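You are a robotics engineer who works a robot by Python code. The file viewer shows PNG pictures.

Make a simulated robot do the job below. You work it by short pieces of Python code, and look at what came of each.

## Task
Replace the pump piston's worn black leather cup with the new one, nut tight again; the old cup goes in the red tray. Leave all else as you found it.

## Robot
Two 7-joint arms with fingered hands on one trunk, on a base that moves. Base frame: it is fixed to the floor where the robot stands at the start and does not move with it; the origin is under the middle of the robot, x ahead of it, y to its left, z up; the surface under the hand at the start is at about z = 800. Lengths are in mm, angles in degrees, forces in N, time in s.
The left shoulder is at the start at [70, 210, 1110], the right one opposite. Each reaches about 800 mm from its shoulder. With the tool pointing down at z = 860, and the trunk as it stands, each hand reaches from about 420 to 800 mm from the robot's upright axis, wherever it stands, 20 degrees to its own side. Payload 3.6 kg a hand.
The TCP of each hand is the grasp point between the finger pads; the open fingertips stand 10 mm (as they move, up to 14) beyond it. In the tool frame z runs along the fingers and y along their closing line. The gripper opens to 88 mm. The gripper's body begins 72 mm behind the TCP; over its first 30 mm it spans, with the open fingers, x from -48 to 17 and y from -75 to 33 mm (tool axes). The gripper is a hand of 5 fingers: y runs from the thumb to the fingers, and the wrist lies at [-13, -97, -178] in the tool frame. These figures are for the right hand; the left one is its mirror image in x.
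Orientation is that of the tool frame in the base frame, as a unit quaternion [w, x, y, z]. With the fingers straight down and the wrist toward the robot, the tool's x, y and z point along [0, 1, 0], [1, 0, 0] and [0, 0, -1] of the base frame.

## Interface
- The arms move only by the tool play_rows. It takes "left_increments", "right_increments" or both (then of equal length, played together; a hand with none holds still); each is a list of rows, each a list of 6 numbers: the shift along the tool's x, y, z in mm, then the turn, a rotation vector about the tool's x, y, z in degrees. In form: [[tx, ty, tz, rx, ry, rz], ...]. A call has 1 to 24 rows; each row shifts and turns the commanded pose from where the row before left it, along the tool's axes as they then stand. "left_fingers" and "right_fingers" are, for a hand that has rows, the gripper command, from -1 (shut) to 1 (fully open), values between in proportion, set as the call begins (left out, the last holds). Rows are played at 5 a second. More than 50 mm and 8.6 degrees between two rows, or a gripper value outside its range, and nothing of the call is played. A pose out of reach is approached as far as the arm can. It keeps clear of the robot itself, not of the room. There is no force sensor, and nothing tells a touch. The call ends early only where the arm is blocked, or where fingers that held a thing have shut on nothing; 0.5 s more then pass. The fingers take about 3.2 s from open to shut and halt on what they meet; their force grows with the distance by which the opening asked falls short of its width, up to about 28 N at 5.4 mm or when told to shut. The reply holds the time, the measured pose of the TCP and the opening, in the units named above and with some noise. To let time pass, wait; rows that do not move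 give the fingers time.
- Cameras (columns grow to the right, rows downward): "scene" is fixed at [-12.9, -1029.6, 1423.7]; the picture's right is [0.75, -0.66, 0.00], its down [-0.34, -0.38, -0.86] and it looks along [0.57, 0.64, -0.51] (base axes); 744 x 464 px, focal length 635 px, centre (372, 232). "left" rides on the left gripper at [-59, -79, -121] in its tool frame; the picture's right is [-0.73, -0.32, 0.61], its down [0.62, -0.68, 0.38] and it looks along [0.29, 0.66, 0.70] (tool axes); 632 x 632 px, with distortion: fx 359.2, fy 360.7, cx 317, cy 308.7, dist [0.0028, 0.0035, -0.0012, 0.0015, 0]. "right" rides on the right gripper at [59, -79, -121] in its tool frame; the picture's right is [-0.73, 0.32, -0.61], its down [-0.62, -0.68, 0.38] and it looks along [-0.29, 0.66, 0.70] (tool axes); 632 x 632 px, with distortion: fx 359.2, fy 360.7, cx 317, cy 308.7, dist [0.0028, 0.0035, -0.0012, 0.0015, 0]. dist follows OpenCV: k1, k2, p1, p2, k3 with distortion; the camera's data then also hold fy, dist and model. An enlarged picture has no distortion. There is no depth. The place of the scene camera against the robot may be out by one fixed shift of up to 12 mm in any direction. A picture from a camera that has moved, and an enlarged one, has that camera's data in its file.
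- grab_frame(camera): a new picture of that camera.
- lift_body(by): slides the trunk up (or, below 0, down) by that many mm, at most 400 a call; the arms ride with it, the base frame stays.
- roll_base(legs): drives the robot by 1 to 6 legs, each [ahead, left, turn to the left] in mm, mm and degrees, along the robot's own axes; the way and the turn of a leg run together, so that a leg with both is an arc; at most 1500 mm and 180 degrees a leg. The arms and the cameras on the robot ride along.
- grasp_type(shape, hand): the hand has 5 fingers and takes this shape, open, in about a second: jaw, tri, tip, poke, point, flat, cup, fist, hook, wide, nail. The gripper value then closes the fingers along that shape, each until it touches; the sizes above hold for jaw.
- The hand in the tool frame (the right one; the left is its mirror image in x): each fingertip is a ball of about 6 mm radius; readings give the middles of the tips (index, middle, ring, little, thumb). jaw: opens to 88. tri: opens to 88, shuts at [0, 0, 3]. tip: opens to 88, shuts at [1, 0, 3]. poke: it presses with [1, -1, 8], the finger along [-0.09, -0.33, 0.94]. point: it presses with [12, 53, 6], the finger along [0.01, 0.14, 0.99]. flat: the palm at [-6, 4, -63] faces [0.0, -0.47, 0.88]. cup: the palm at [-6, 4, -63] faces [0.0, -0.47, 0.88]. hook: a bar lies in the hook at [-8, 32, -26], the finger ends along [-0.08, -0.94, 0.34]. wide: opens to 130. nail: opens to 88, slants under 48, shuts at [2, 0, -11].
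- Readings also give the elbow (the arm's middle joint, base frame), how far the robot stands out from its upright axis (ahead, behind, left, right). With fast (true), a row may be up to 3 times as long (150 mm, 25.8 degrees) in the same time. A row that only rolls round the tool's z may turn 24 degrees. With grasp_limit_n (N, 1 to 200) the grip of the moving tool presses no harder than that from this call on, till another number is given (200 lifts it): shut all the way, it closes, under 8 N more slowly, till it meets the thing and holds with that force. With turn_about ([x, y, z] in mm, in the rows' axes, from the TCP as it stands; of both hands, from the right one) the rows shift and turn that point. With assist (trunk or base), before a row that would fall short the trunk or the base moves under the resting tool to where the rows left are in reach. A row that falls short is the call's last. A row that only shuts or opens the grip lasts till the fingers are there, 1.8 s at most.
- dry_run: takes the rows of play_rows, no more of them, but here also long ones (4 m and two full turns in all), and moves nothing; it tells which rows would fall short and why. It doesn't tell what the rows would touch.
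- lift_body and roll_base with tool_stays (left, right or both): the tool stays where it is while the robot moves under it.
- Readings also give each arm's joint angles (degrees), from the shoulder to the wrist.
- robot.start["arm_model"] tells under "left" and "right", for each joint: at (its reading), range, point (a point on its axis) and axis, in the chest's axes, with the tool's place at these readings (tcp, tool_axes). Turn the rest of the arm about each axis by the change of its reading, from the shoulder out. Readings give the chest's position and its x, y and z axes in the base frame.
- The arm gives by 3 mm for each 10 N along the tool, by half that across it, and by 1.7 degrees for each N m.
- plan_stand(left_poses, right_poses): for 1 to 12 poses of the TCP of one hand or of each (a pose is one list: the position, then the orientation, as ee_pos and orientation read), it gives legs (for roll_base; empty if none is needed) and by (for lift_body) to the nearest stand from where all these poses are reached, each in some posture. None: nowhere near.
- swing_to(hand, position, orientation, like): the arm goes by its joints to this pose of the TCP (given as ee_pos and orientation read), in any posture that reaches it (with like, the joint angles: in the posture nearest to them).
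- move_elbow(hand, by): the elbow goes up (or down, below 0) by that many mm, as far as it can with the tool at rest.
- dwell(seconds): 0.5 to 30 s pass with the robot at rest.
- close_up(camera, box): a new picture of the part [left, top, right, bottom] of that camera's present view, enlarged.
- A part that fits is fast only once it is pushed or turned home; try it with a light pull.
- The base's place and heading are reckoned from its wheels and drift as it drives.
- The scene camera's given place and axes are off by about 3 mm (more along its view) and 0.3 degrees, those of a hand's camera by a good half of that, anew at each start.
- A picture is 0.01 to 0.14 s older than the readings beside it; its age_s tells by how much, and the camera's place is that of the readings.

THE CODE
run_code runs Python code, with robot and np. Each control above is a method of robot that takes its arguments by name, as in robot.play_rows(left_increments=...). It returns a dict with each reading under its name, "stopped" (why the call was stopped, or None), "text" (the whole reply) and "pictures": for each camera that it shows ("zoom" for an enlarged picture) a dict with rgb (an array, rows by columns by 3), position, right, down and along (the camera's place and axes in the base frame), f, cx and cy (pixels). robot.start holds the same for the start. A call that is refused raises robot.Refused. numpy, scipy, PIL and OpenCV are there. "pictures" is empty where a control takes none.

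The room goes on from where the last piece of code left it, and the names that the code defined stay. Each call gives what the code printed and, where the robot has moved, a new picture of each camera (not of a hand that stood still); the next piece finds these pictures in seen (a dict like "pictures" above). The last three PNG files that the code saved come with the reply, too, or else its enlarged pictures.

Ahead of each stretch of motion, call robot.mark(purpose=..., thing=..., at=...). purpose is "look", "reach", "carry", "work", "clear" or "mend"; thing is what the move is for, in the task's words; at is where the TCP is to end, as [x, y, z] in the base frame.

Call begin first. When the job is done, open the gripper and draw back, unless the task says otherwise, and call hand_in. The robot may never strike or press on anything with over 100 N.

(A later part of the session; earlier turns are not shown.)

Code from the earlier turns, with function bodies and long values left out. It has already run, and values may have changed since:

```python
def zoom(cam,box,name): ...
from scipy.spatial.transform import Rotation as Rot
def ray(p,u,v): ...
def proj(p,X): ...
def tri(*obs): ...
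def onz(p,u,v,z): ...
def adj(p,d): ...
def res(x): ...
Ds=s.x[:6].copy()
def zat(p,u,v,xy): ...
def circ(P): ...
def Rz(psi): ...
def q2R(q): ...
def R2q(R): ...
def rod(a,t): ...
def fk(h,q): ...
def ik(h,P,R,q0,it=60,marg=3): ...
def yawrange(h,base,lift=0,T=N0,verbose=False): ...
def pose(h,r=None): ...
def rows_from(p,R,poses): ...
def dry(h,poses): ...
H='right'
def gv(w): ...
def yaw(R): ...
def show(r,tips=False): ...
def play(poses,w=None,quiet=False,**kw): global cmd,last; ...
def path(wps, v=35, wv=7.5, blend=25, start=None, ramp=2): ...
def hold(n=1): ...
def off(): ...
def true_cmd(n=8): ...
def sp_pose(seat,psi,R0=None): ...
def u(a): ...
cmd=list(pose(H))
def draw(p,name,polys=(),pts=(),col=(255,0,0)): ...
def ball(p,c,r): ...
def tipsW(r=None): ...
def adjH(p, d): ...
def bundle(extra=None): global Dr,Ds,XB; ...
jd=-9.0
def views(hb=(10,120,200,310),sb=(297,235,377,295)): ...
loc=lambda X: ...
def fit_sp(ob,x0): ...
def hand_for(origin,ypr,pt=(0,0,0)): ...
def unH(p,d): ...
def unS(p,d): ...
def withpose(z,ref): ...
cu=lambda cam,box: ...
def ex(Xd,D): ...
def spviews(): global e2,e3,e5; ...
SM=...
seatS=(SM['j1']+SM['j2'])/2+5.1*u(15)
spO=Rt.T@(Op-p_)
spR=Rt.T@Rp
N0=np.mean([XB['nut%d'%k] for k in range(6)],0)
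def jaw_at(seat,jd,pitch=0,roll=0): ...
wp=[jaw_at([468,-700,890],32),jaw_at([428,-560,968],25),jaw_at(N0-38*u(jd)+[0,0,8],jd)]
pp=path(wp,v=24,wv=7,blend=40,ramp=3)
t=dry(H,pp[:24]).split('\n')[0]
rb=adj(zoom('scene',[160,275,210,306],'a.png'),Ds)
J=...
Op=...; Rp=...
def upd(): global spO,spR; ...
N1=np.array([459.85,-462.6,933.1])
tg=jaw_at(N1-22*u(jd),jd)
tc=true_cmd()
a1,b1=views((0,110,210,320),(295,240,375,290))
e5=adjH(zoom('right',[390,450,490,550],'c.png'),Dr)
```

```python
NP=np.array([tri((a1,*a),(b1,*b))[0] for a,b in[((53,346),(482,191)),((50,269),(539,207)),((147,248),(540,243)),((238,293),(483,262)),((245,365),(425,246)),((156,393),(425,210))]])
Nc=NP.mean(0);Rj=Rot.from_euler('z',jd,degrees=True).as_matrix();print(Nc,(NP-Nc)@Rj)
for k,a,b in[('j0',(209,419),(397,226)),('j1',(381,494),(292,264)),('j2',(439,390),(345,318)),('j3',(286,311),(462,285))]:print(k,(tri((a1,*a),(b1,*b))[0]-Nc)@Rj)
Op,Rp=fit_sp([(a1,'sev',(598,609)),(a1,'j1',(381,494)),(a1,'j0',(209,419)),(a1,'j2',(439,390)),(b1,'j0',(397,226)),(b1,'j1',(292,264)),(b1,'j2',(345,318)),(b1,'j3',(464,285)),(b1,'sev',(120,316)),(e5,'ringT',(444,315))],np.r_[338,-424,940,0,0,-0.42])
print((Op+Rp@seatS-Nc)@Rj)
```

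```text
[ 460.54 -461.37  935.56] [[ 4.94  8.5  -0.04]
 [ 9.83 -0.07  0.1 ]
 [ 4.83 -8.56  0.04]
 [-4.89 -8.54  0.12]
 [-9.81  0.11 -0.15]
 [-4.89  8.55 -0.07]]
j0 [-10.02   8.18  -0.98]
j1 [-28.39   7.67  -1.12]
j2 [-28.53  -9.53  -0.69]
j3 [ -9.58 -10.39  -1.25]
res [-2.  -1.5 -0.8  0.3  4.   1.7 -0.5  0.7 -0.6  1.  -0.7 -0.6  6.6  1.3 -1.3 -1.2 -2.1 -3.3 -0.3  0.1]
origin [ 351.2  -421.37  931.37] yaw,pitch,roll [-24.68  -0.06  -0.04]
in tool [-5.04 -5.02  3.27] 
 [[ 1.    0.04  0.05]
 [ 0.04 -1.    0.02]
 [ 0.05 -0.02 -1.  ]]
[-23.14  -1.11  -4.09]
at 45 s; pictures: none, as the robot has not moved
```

```python
upd();o_=off();seat=Op+Rp@seatS
def rot_about(ps,c,a):
    Q=Rot.from_euler('z',a,degrees=True).as_matrix();return (c+Q@(ps[0]-c),Q@ps[1])
st=rot_about(cmd,seat,0.7)
robot.mark(purpose='work',thing='spanner onto the nut',at=[float(x) for x in st[0]+Rj@[23,1,0.4]])
r=play([(st[0]+Rj@[d,1.05,0.4],st[1]) for d in(1,3,5.5,8.5,12,16,20,23)])
a1,b1=views((0,110,210,320),(295,240,375,290))
e5=adjH(zoom('right',[390,450,490,550],'c.png'),Dr)
```

```text
t 46.7 stop None pos [ 377.4 -430.8  935.2] yaw -112.17 tilt [ 1.94 -2.01] w 13.2 | err [-0.4   0.48  0.2 ] chestz 1109.7
at 47 s; pictures: scene, right, a.png, b.png, c.png
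```

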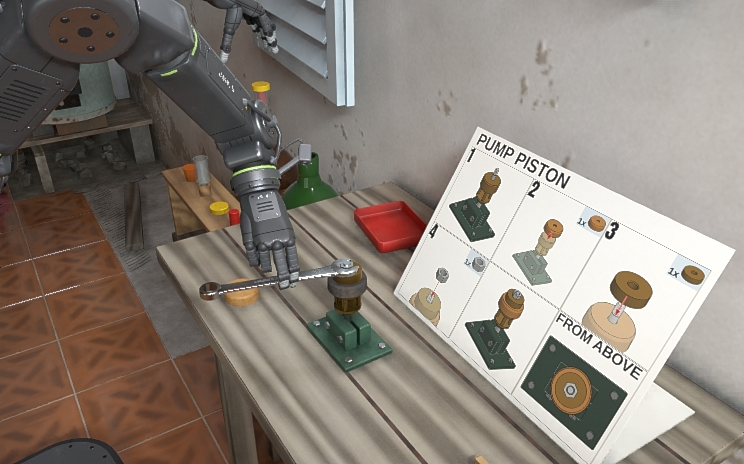

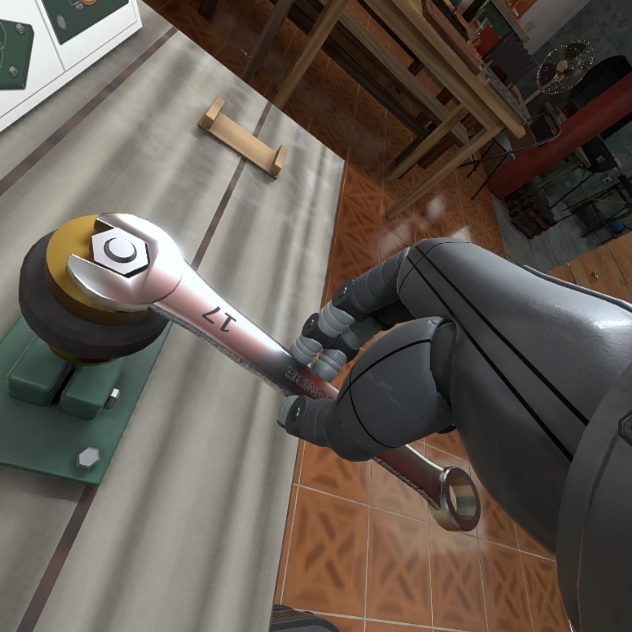

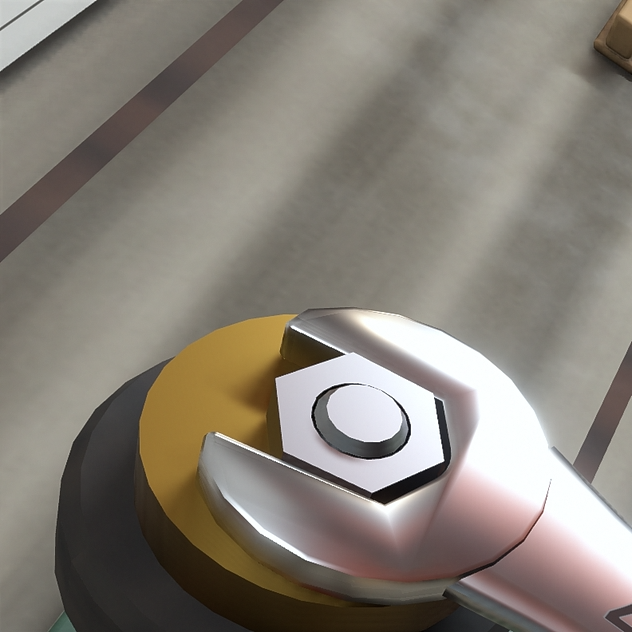

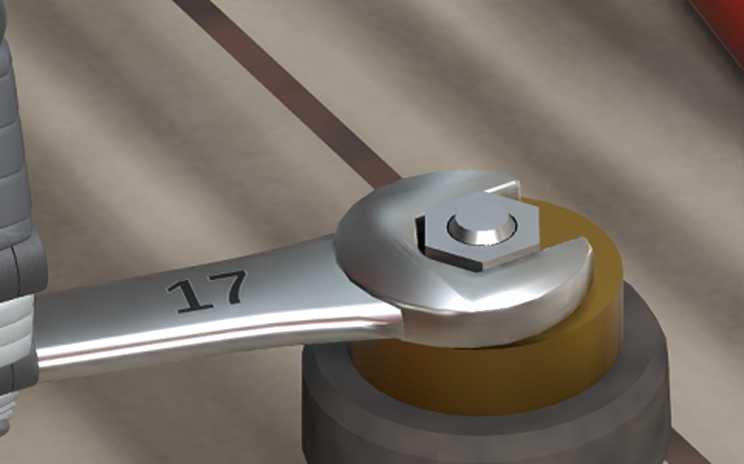

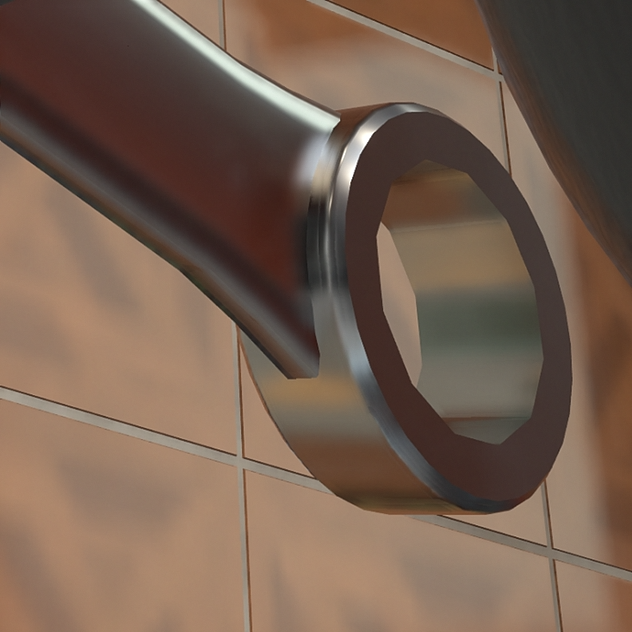

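```python
NP=np.array([tri((a1,*a),(b1,*b))[0] for a,b in[((282,453),(482,191)),((275,378),(539,207)),((353,352),(540,243)),((435,395),(483,262)),((445,462),(425,246)),((371,493),(425,210))]])
Nc=NP.mean(0);print(Nc)
C=Nc-off()
robot.mark(purpose='work',thing='loosen the nut with the spanner',at=[float(x) for x in rot_about(cmd,C,60)[0]])
st=[cmd[0].copy(),cmd[1].copy()]
r=play([rot_about(st,C,a) for a in(1.5,3,4.5,6,7.5,9)],grasp_limit_n=18);show(r,True)
a1,b1=views((0,140,210,350),(295,240,375,290))
e2=adjH(zoom('right',[230,310,390,470],'c.png'),Dr)
```

```text
[ 460.12 -462.04  936.1 ]
t 48.4 stop None pos [ 374.1 -443.5  935.4] yaw -103.12 tilt [ 2.23 -1.64] w 11.7 | err [0.16 1.1  0.4 ] chestz 1109.7
t 48.4 stop None pos [ 374.1 -443.5  935.4] yaw -103.12 tilt [ 2.23 -1.64] w 11.7 | err [0.16 1.1  0.4 ] chestz 1109.7
[[8.1, 12.1, 2.5], [-8.2, 10.7, 2.6], [-22.3, -4.1, -55.0], [-31.5, -4.8, -59.8], [-1.2, -12.7, 1.8]] [-20.2, 139.1, -5.5, 124.4, 90.2, -71.2, 149.1] [175.7, -414.6, 1314.4]
at 48 s; pictures: scene, right, a.png, b.png, c.png
```

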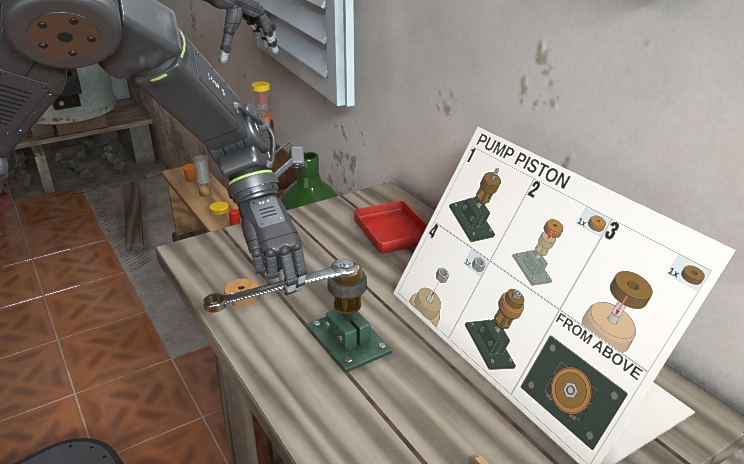

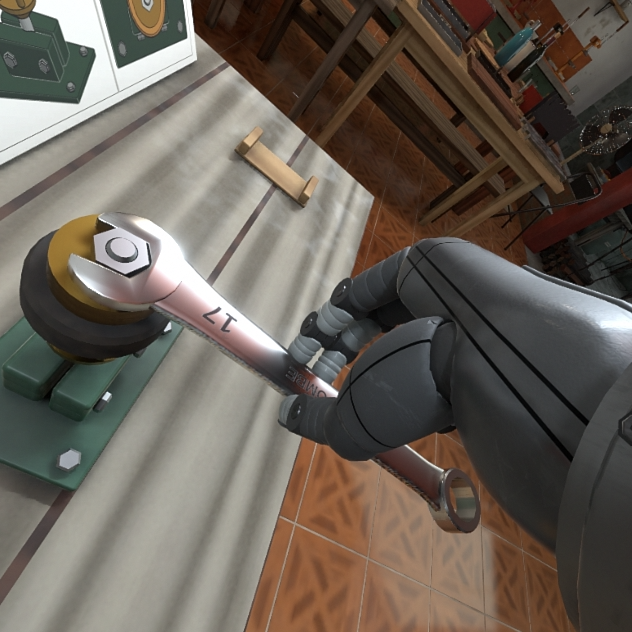

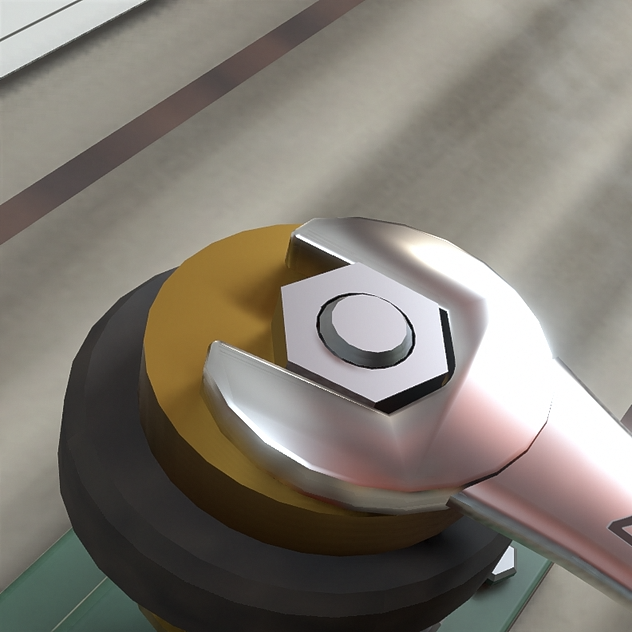

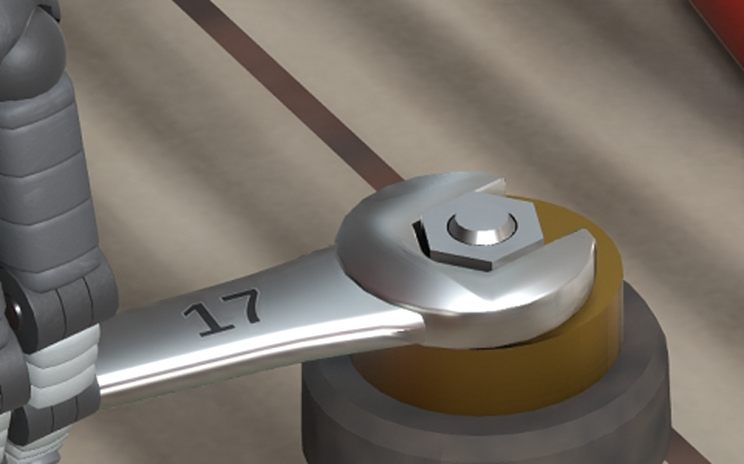

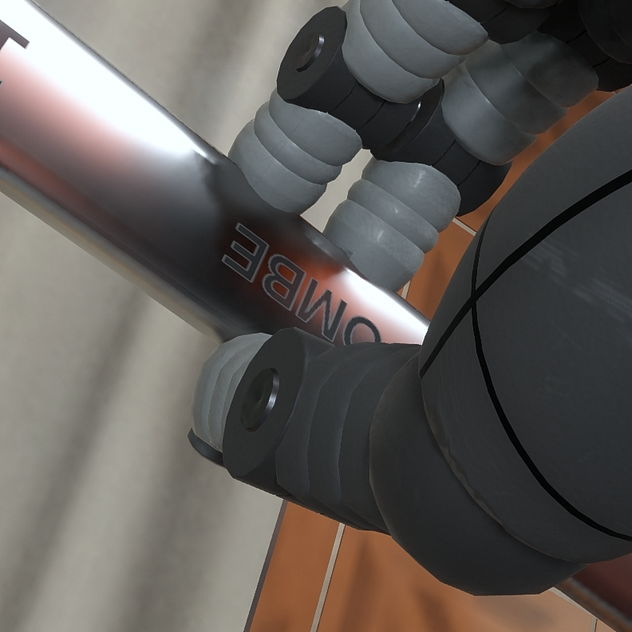

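```python
angs=[11,14,18,23,29,36,43,50,57,64,71,78,84,89,93,95]
pp=[(rot_about(st,C,a)[0]+[0,0,a/360*1.5],rot_about(st,C,a)[1]) for a in angs]
print(dry(H,pp).split('\n')[0])
robot.mark(purpose='work',thing='loosen the nut with the spanner',at=[float(x) for x in pp[-1][0]])
r=play(pp);show(r,True)
a1,b1=views((0,140,210,350),(295,240,375,290))
e5=adjH(zoom('right',[390,450,490,550],'c.png'),Dr)
```

```text
every row is in reach
t 52.1 stop None pos [ 436.6 -547.9  934.6] yaw -17.27 tilt [1.87 2.09] w 11.6 | err [-0.02 -0.25 -0.8 ] chestz 1108.7
t 52.1 stop None pos [ 436.6 -547.9  934.6] yaw -17.27 tilt [1.87 2.09] w 11.6 | err [-0.02 -0.25 -0.8 ] chestz 1108.7
[[8.1, 11.4, 3.5], [-6.6, 10.6, 3.3], [-22.3, -4.1, -55.0], [-31.5, -4.8, -59.8], [0.0, -13.6, 2.5]] [5.4, 120.4, -35.1, 103.0, 104.0, -21.2, 23.1] [85.3, -485.6, 1252.6]
at 52 s; pictures: scene, right, a.png, b.png, c.png
```

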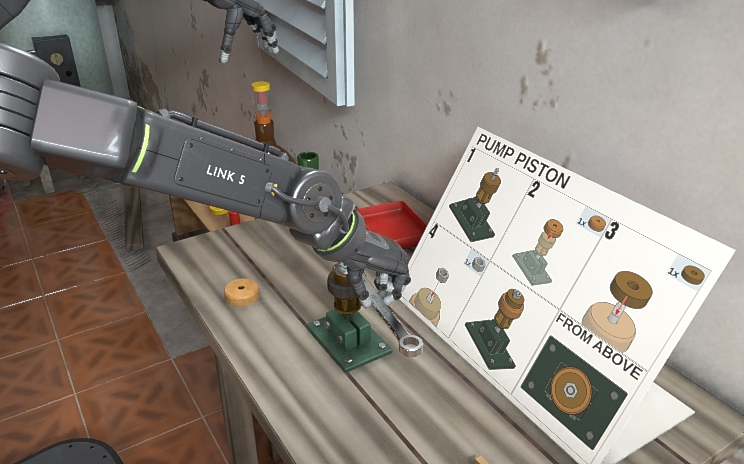

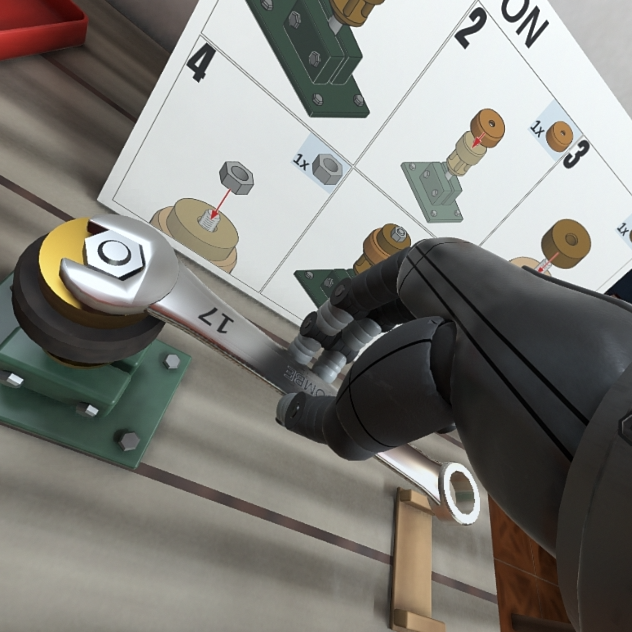

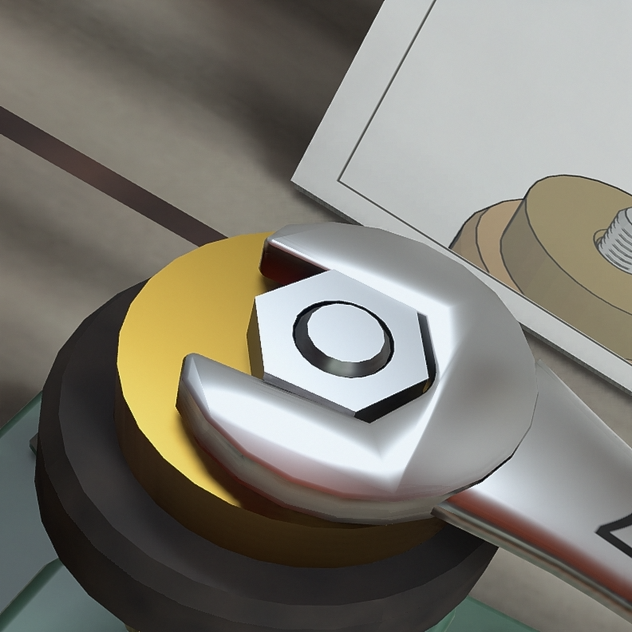

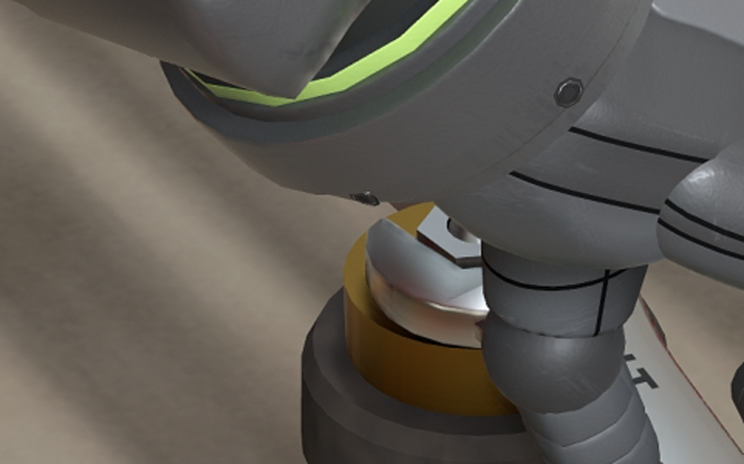

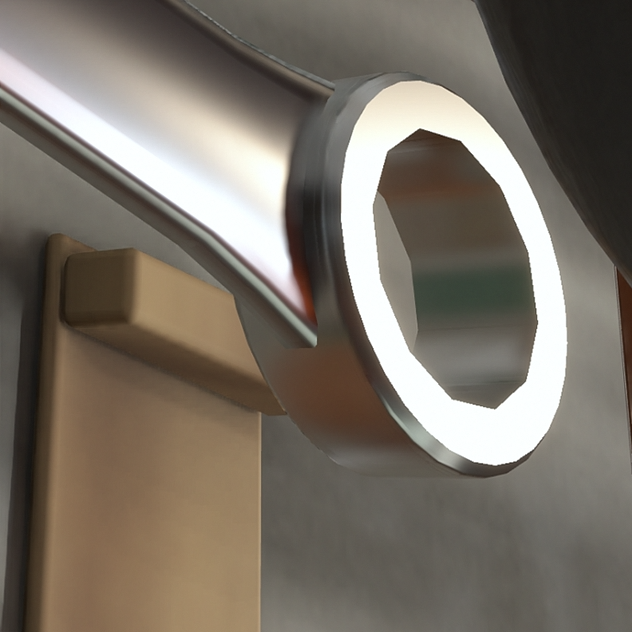

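```python
Op,Rp=fit_sp([(a1,'sev',(596,533)),(a1,'j1',(371,423)),(a1,'j0',(196,354)),(a1,'j2',(425,315)),(a1,'j3',(270,240)),(e5,'ringT',(456,269))],np.r_[436,-552,932,0,0,1.24])
upd();nutA=a1
cmd[0]=true_cmd()
j2=jd+95
out=[(cmd[0]-d*u(j2)+[0,0,z],cmd[1]) for d,z in((3,0.3),(9,0.6),(17,1),(28,2))]
SP0=np.array([380.1,-752.8,821.2])
wp=[(out[-1][0]-40*u(j2)+[0,0,5],cmd[1]),hand_for(SP0+[0,10,65],(-2,0,0)),hand_for(SP0+[0,0,9],(-9.6,0,0))]
pp=out+path(wp,v=24,wv=6.5,blend=35,start=out[-1],ramp=2)
t=dry(H,pp[:24]).split('\n')[0];print(len(pp),t)
if t.startswith('every'):
    robot.mark(purpose='carry',thing='spanner to its rest',at=[float(x) for x in hand_for(SP0,(-9.6,0,0))[0]])
    r=play(pp,grasp_limit_n=10);show(r,True)
    e3=adjH(zoom('right',[50,150,250,350],'c.png'),Dr)
    e5=adjH(zoom('right',[390,450,490,550],'b.png'),Dr)
    e1=adj(zoom('scene',[480,412,560,464],'a.png'),Ds)
```

```text
res [-0.9 -1.2  0.8  1.1  1.3  0.1  0.4  1.1 -1.8 -1.4  0.   0.1]
origin [ 433.64 -555.48  932.65] yaw,pitch,roll [73.06 -0.16  1.4 ]
in tool [-8.2  -0.61  1.57] 
 [[ 1.   -0.    0.04]
 [-0.01 -1.    0.04]
 [ 0.04 -0.04 -1.  ]]
23 every row is in reach
t 57.3 stop None pos [ 389.3 -753.1  830.9] yaw -99.92 tilt [ 2.06 -2.82] w 11.8 | err [ 1.29  1.62 -1.24] chestz 1110.4
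t 57.3 stop None pos [ 389.3 -753.1  830.9] yaw -99.92 tilt [ 2.06 -2.82] w 11.8 | err [ 1.29  1.62 -1.24] chestz 1110.4
[[6.5, 11.1, 2.9], [-8.0, 12.1, 4.2], [-22.3, -4.1, -55.0], [-31.5, -4.8, -59.8], [-1.6, -14.3, 3.2]] [-58.2, 126.1, -18.8, 60.3, 111.6, -33.5, 97.7] [231.4, -466.9, 1176.5]
at 57 s; pictures: scene, right, c.png, b.png, a.png
```

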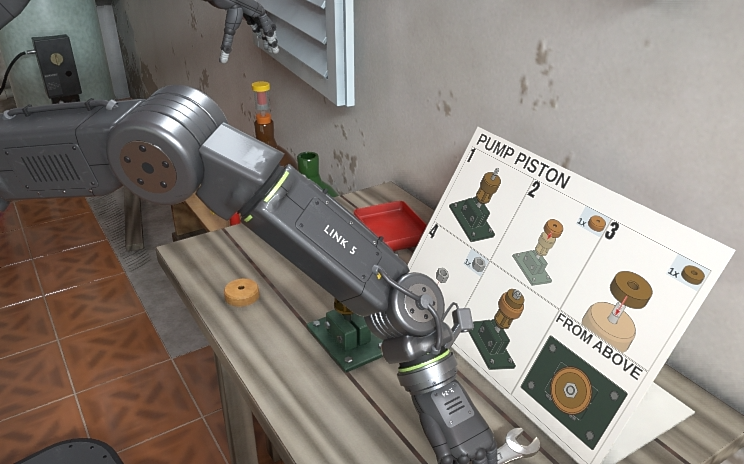

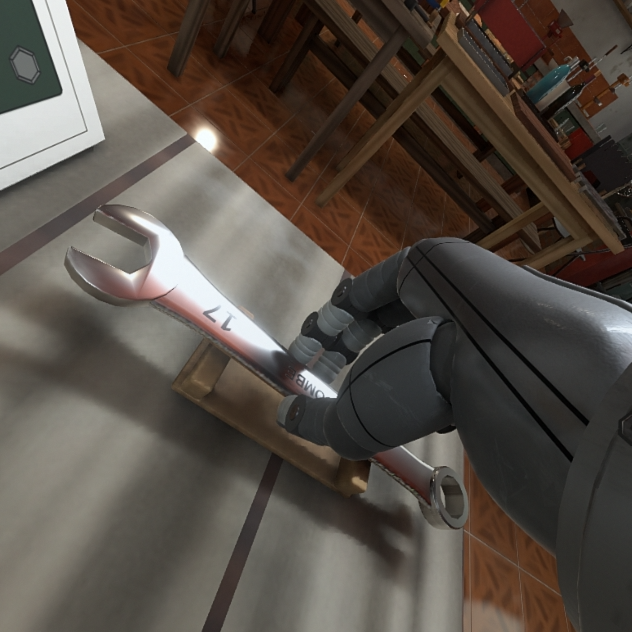

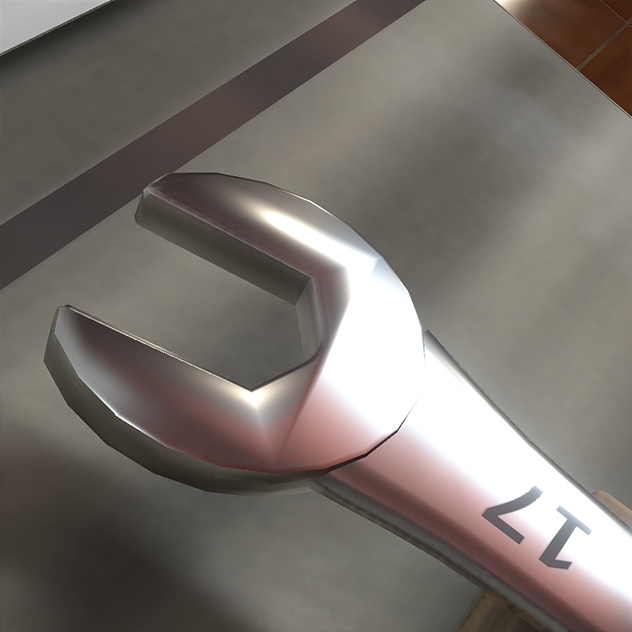

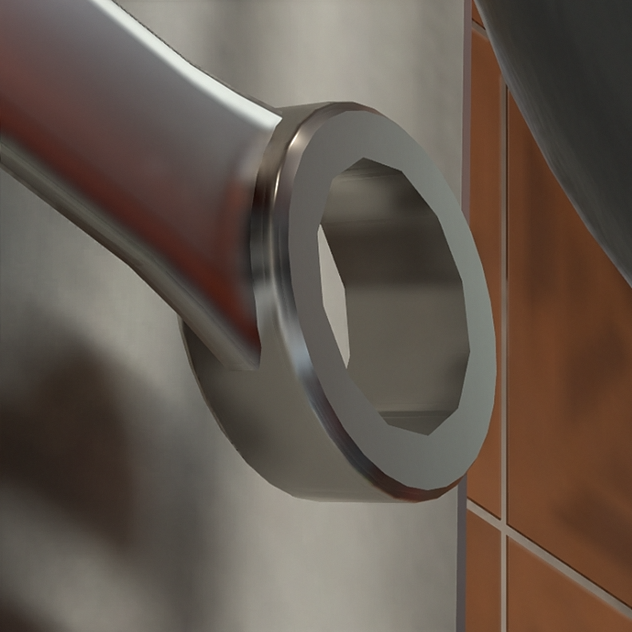

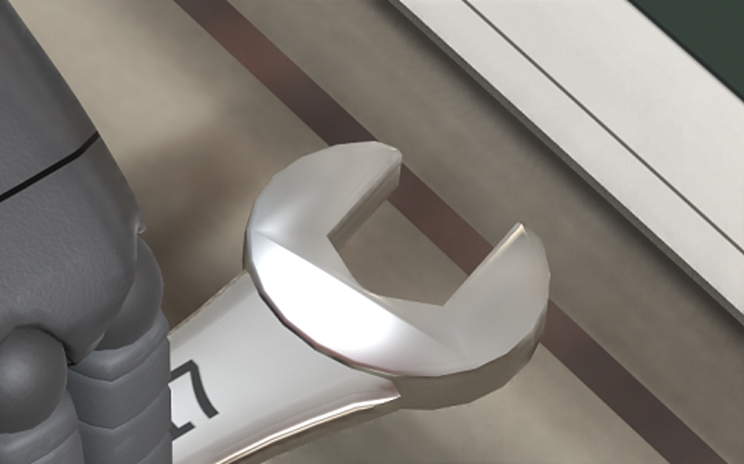

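```python
Op,Rp=fit_sp([(e3,'sev',(482,515)),(e3,'sevb',(537,490)),(e3,'j1',(253,391)),(e3,'j0',(67,306)),(e3,'j2',(311,278)),(e1,'j1',(327,234)),(e1,'j2',(443,306)),(e1,'j3',(521,224)),(e1,'sev',(195,360)),(e5,'ringT',(394,296))],np.r_[380,-752,830,0,0,-0.17])
upd();print('tips in spanner frame',(tipsW()-Op)@Rp)
tg=hand_for(SP0+[0,0,-0.4],(-9.6,0,0))
r=play(path([(tg[0]-off(),tg[1])],v=3.5,wv=1.5));show(r,True)
e3=adjH(zoom('right',[50,150,250,350],'c.png'),Dr)
e5=adjH(zoom('right',[390,450,490,550],'b.png'),Dr)
e1=adj(zoom('scene',[480,412,560,464],'a.png'),Ds)
```

```text
res [ 0.9  3.3  0.   2.8  0.5  2.5  4.2  3.6 -1.1  4.1  2.8 -1.8  5.7 -0.3  6.7 -3.3  2.6 -3.7  0.1 -0.3]
origin [ 382.35 -752.1   826.91] yaw,pitch,roll [-10.25  -3.35   1.91]
in tool [-7.19  0.04  3.68] 
 [[ 1.    0.01 -0.01]
 [ 0.01 -1.    0.08]
 [-0.01 -0.08 -1.  ]]
tips in spanner frame [[ 13.79 -10.87   1.4 ]
 [ -0.72 -12.07   0.4 ]
 [-14.3    8.44  58.42]
 [-23.43   9.44  63.29]
 [  5.48  14.38  -0.68]]
t 58.4 stop None pos [ 386.3 -754.7  823.9] yaw -99.15 tilt [-1.59 -4.01] w 11.8 | err [ 0.29  0.56 -1.7 ] chestz 1110.4
t 58.4 stop None pos [ 386.3 -754.7  823.9] yaw -99.15 tilt [-1.59 -4.01] w 11.8 | err [ 0.29  0.56 -1.7 ] chestz 1110.4
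[[6.5, 11.1, 2.9], [-8.0, 12.1, 4.2], [-22.3, -4.1, -55.0], [-31.5, -4.8, -59.8], [-1.6, -14.3, 3.2]] [-62.0, 126.9, -16.9, 58.1, 111.7, -35.6, 96.4] [239.7, -462.6, 1167.4]
at 58 s; pictures: scene, right, c.png, b.png, a.png
```

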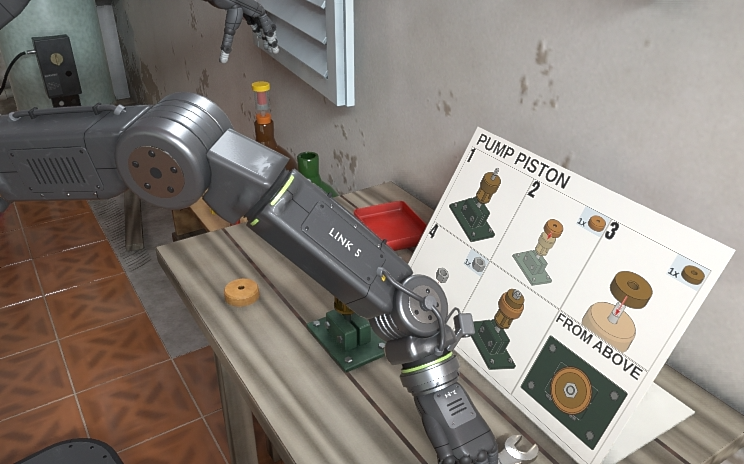

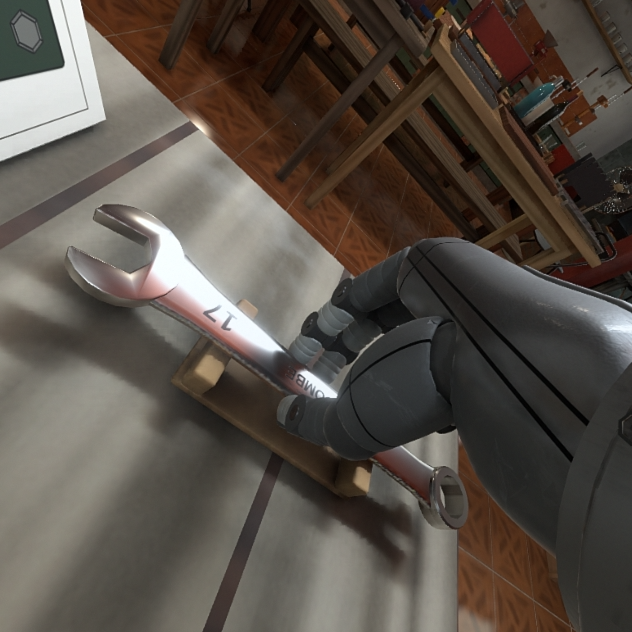

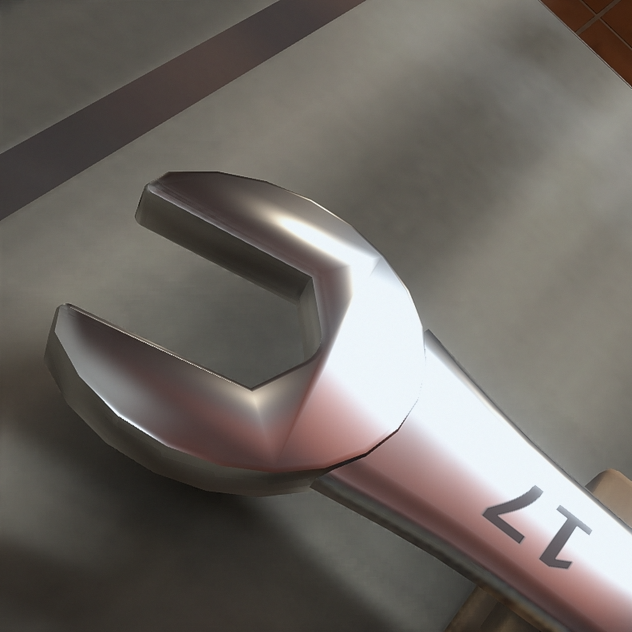

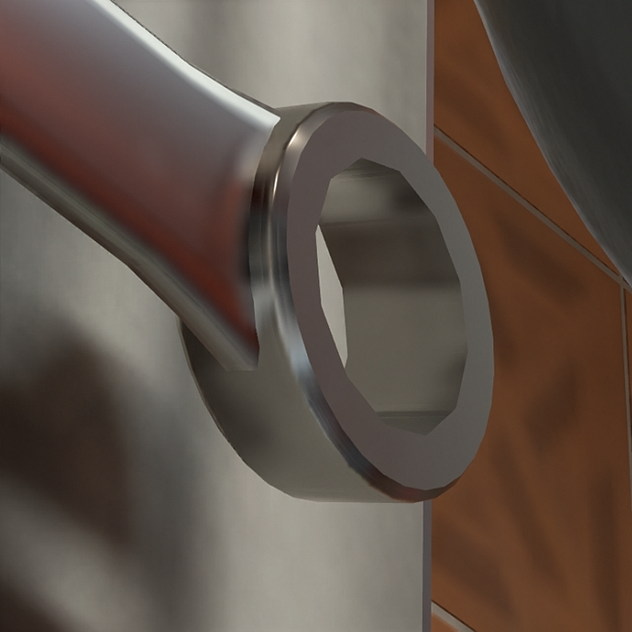

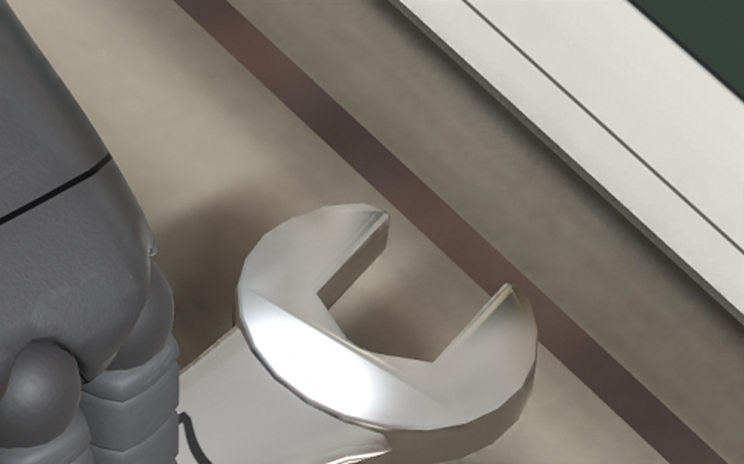

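```python
rel_pose=pose(H);rel_cmd=[cmd[0].copy(),cmd[1].copy()]
robot.mark(purpose='clear',thing='spanner',at=[386,-750,890])
r=play(hold(1),w=32)
e1b=adj(zoom('scene',[480,412,560,464],'c.png'),Ds)
P=np.array([onz(nutA,u_,v,936.6) for u_,v in[(264,375),(255,298),(333,270),(416,312),(429,379),(354,413)]]);c=P.mean(0)
ang=np.degrees(np.arctan2(*(P-c)[:,1::-1].T));print(c,ang,np.linalg.norm(P-c,axis=1))
na=np.degrees(np.angle(np.exp(6j*np.radians(ang)).mean()))/6%60;print('corner',na)
ps0=na+30-120
NX=np.array([460.1,-462.0,0])
wp=[(cmd[0]+[0,0,110],cmd[1]),(NX+[-8,-30,985],Rz(ps0)),(NX+[0,0,952],Rz(ps0))]
pp=path(wp,v=36,blend=45)
t=dry(H,pp[:24]).split('\n')[0];print(len(pp),t)
if t.startswith('every'):
    robot.mark(purpose='reach',thing='nut',at=[460,-462,938])
    r=play(pp);show(r,True)
    a1,b1=views((220,290,400,470),(295,225,395,287))
```

```text
t 59.8 stop None pos [ 385.9 -754.5  823.7] yaw -99.15 tilt [-1.59 -4.01] w 30.0 | err [-0.11  0.76 -1.9 ] chestz 1110.4
[ 459.15 -463.57  936.6 ] [ 147.93   86.11   27.09  -33.85  -92.41 -153.79] [9.91 9.82 9.9  9.72 9.86 9.73]
corner 26.846486468686248
14 every row is in reach
t 63.2 stop None pos [ 459.1 -461.6  951. ] yaw -63.07 tilt [0.08 0.14] w 30.6 | err [-1.   0.4 -1. ] chestz 1108.9
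t 63.2 stop None pos [ 459.1 -461.6  951. ] yaw -63.07 tilt [0.08 0.14] w 30.6 | err [-1.   0.4 -1. ] chestz 1108.9
[[6.7, 21.5, 4.3], [-8.3, 22.1, 2.3], [-20.7, -6.2, -46.2], [-31.5, -7.1, -51.7], [0.1, -22.5, 2.9]] [-18.8, 131.0, -2.6, 114.6, 76.3, -58.8, 109.3] [160.9, -442.7, 1288.3]
at 63 s; pictures: scene, right, c.png, a.png, b.png
```

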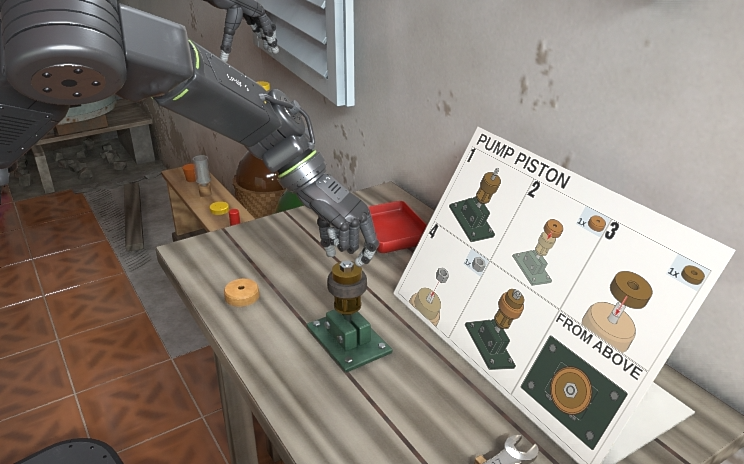

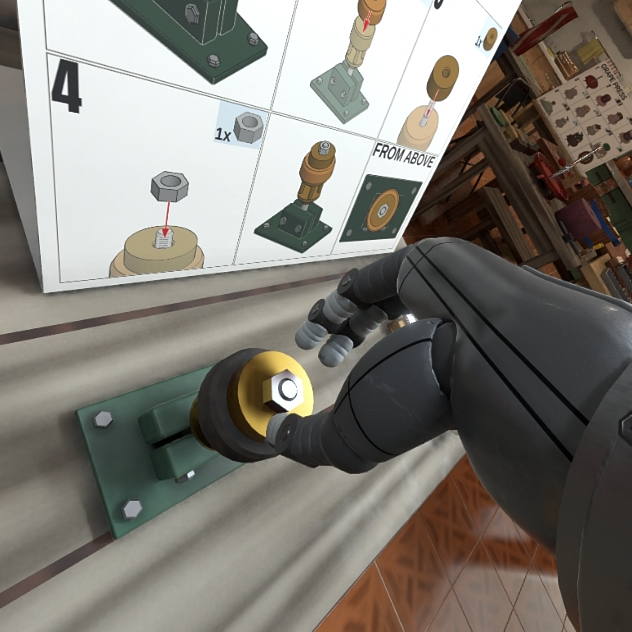

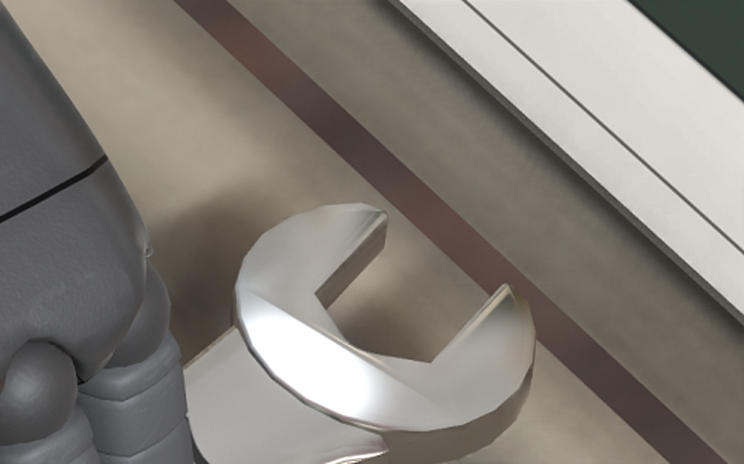

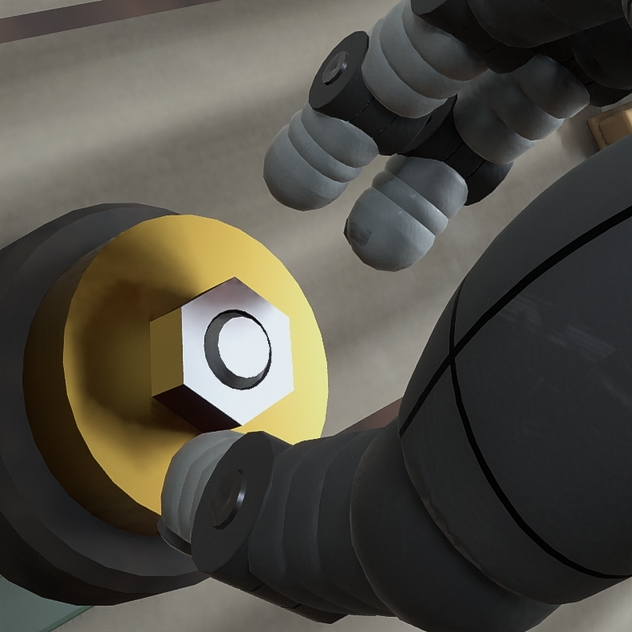

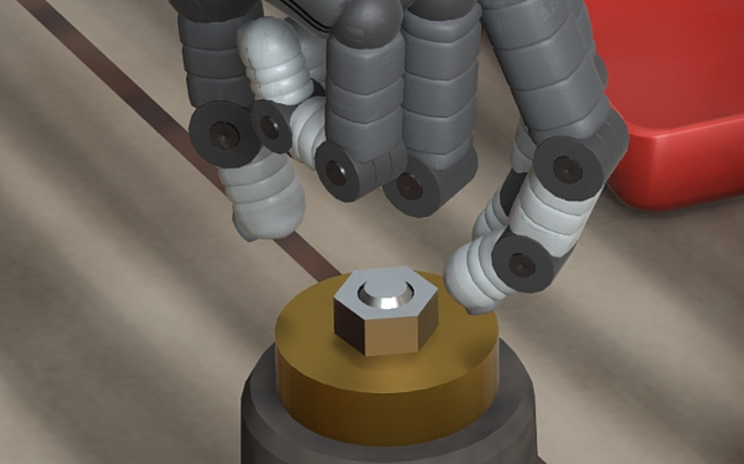

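```python
from scipy.ndimage import map_coordinates,gaussian_filter
from scipy.optimize import minimize
hp=[(182,308),(235,277),(290,316),(294,389),(240,427),(184,384)]
sp=[(408,266),(438,289),(418,317),(364,320),(334,297),(356,268)]
T=[tri((a1,*a),(b1,*b)) for a,b in zip(hp,sp)];NP=np.array([t[0] for t in T]);Nc=NP.mean(0)
print(NP,[t[1] for t in T],Nc,np.degrees(np.arctan2(*(NP-Nc)[:,1::-1].T)))
p_,Rt=pose(H);print('nut top in tool',Rt.T@(Nc-p_))
draw(b1,'b.png',[ball(b1,c,6) for c in tipsW()[[0,1,4]]],tipsW()[[0,1,4]])
tc=true_cmd();print(tc,cmd[0]);cmd[0]=tc
print(dry(H,[(NX+[0,0,938],Rz(a)) for a in(-63,-40,-20,0,20,40,60,72,50,30,10,-10,-30,-50,-70,-90,-108,-120,-100,-60,-20,20,60)]).split('\n')[0])
```

```text
[[ 468.32 -457.79  936.62]
 [ 467.73 -467.5   936.54]
 [ 459.03 -472.24  936.46]
 [ 450.83 -466.56  936.55]
 [ 451.49 -456.55  936.33]
 [ 460.25 -452.22  936.91]] [[0.35, 0.35], [0.18, 0.18], [0.09, 0.09], [0.07, 0.07], [0.32, 0.32], [0.36, 0.36]] [ 459.61 -462.14  936.57] [  26.56  -33.43  -93.26 -153.27  145.43   86.27]
nut top in tool [ 0.17  0.74 14.43]
[ 459.71 -462.06  952.26] [ 460.1 -462.   952. ]
right hand would fall short: row 15, 16, 17, 18, 19, 20 (row 15: joint 3, 6 at its end (1 is at the shoulder); short by 2.0 mm and 17.0 degrees; another posture of the arm reaches the last pose; with assist the robot looks for a place from which the rows are in reach)
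at 63 s; pictures: scene, b.png
```

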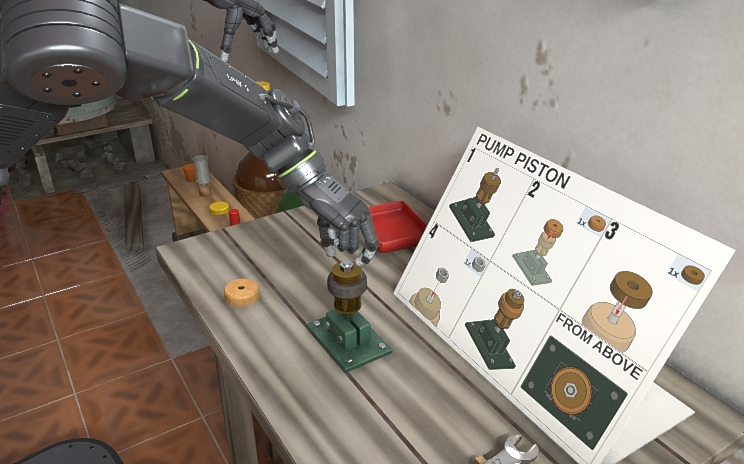

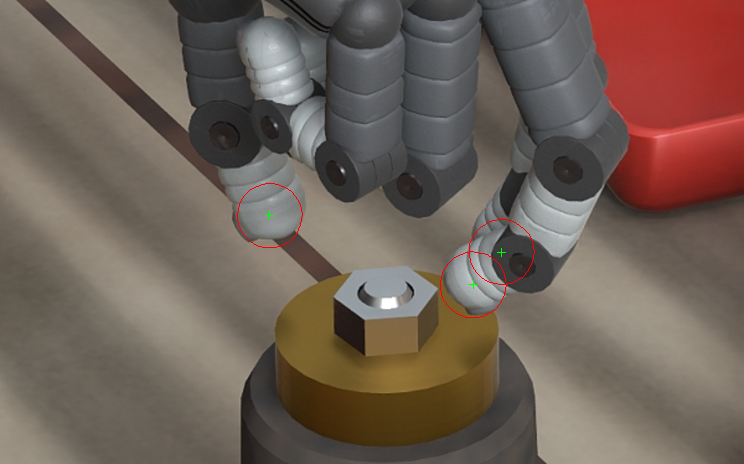

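```python
NX=np.array([459.8,-462.1,0])
def cyc(seq,step=24):
    out=[];a=seq[0]
    for b in seq[1:]:
        n=int(np.ceil(abs(b-a)/step));out+=list(np.linspace(a,b,n+1)[1:]);a=b
    return out
for seq in([-63,57,-123,57,-123],[-63,57,-63,57,-63,57,-63],[-63,45,-123,45,-123],[-63,30,-123,30,-123],[-63,40,-110,40,-110],[-63,85,-60,85,-60],[-63,20,-100,20,-100,20,-100]):
    A=cyc(seq,30)
    t=dry(H,[(NX+[0,0,938],Rz(a)) for a in A[:24]]).split('\n')[0]
    print(seq,len(A),t[:170])
```

```text
[-63, 57, -123, 57, -123] 22 right hand would fall short: row 8, 9, 10, 11, 12, 13, 20, 21, 22 (row 8: joint 6 at its end (1 is at the shoulder); short by 0.0 mm and 22.0 degrees; another posture of 
[-63, 57, -63, 57, -63, 57, -63] 24 right hand would fall short: row 8, 9, 16, 17, 24 (row 8: joint 6 at its end (1 is at the shoulder); short by 0.0 mm and 22.0 degrees; another posture of the arm reaches 
[-63, 45, -123, 45, -123] 22 every row is in reach
[-63, 30, -123, 30, -123] 22 every row is in reach
[-63, 40, -110, 40, -110] 19 every row is in reach
[-63, 85, -60, 85, -60] 20 right hand would fall short: row 10, 20 (row 10: joint 3, 6 at its end (1 is at the shoulder); short by 2.0 mm and 7.0 degrees; another posture of the arm reaches the las
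[-63, 20, -100, 20, -100, 20, -100] 23 every row is in reach
at 63 s; pictures: scene
```

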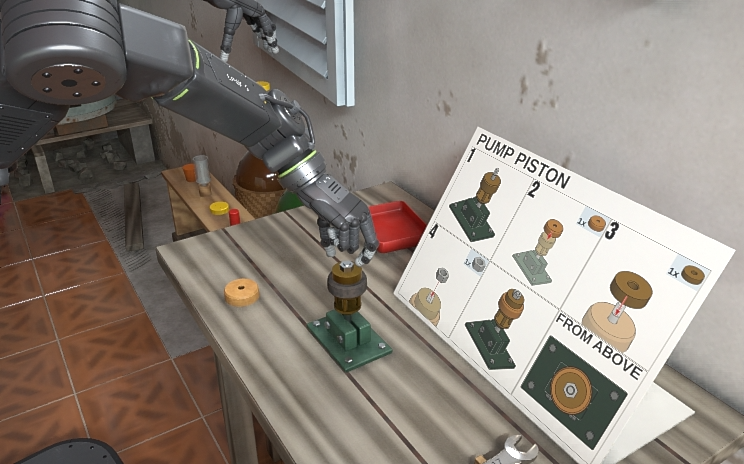

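```python
zg=938.4
r=play(path([(NX+[0.3,0,zg],Rz(-63.4))],v=6))
r=play(hold(1),w=0,grasp_limit_n=9);show(r,True)
a0=adjH(zoom('right',[240,300,390,450],'c.png'),Dr)
def turn(a0,a1,z0,z1,step=20,xy=None):
    xy=NX if xy is None else xy
    T=abs(a1-a0)/step;N=1
    while True:
        wt=np.array([min(1,(i+1)/2,(N-i)/2) for i in range(N)])
        if wt.sum()>=T-1e-6:break
        N+=1
    s=np.cumsum(wt)/wt.sum()
    return [(np.array([xy[0],xy[1],z0+(z1-z0)*t]),Rz(a0+(a1-a0)*t)) for t in s]
robot.mark(purpose='work',thing='unscrew the nut',at=[460,-462,947])
try:
    r=play(turn(-63.4,27,zg,zg,xy=cmd[0].copy(),step=16));show(r,True)
except robot.Refused as e: print(e)
a1,b1=views((240,300,390,450),(295,225,395,287))
```

```text
t 64.5 stop None pos [ 459.6 -461.5  938. ] yaw -63.07 tilt [0.2  0.16] w 30.6 | err [-0.5  0.6 -0.4] chestz 1108.9
t 66.3 stop None pos [ 460.3 -460.3  938.1] yaw -63.07 tilt [0.2  0.16] w 10.2 | err [ 0.2  1.8 -0.3] chestz 1108.9
t 66.3 stop None pos [ 460.3 -460.3  938.1] yaw -63.07 tilt [0.2  0.16] w 10.2 | err [ 0.2  1.8 -0.3] chestz 1108.9
[[7.8, 9.3, 3.7], [-8.0, 12.7, 2.6], [-21.1, -6.5, -51.2], [-30.2, -7.4, -55.9], [-0.1, -11.5, 3.2]] [-21.3, 130.3, -2.2, 114.5, 74.1, -58.0, 111.4] [167.2, -444.6, 1281.6]
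t 68.5 stop None pos [ 458.9 -461.2  937.7] yaw 27.17 tilt [-0.14  0.22] w 9.0 | err [-1.2  0.9 -0.7] chestz 1110.7
t 68.5 stop None pos [ 458.9 -461.2  937.7] yaw 27.17 tilt [-0.14  0.22] w 9.0 | err [-1.2  0.9 -0.7] chestz 1110.7
[[7.8, 9.3, 3.7], [-6.5, 11.0, 3.4], [-21.3, -4.5, -54.3], [-31.0, -4.7, -58.7], [1.8, -11.9, 3.0]] [11.9, 100.3, -20.1, 98.8, 117.0, -47.2, -30.3] [89.5, -516.5, 1158.4]
at 68 s; pictures: scene, right, c.png, a.png, b.png
```

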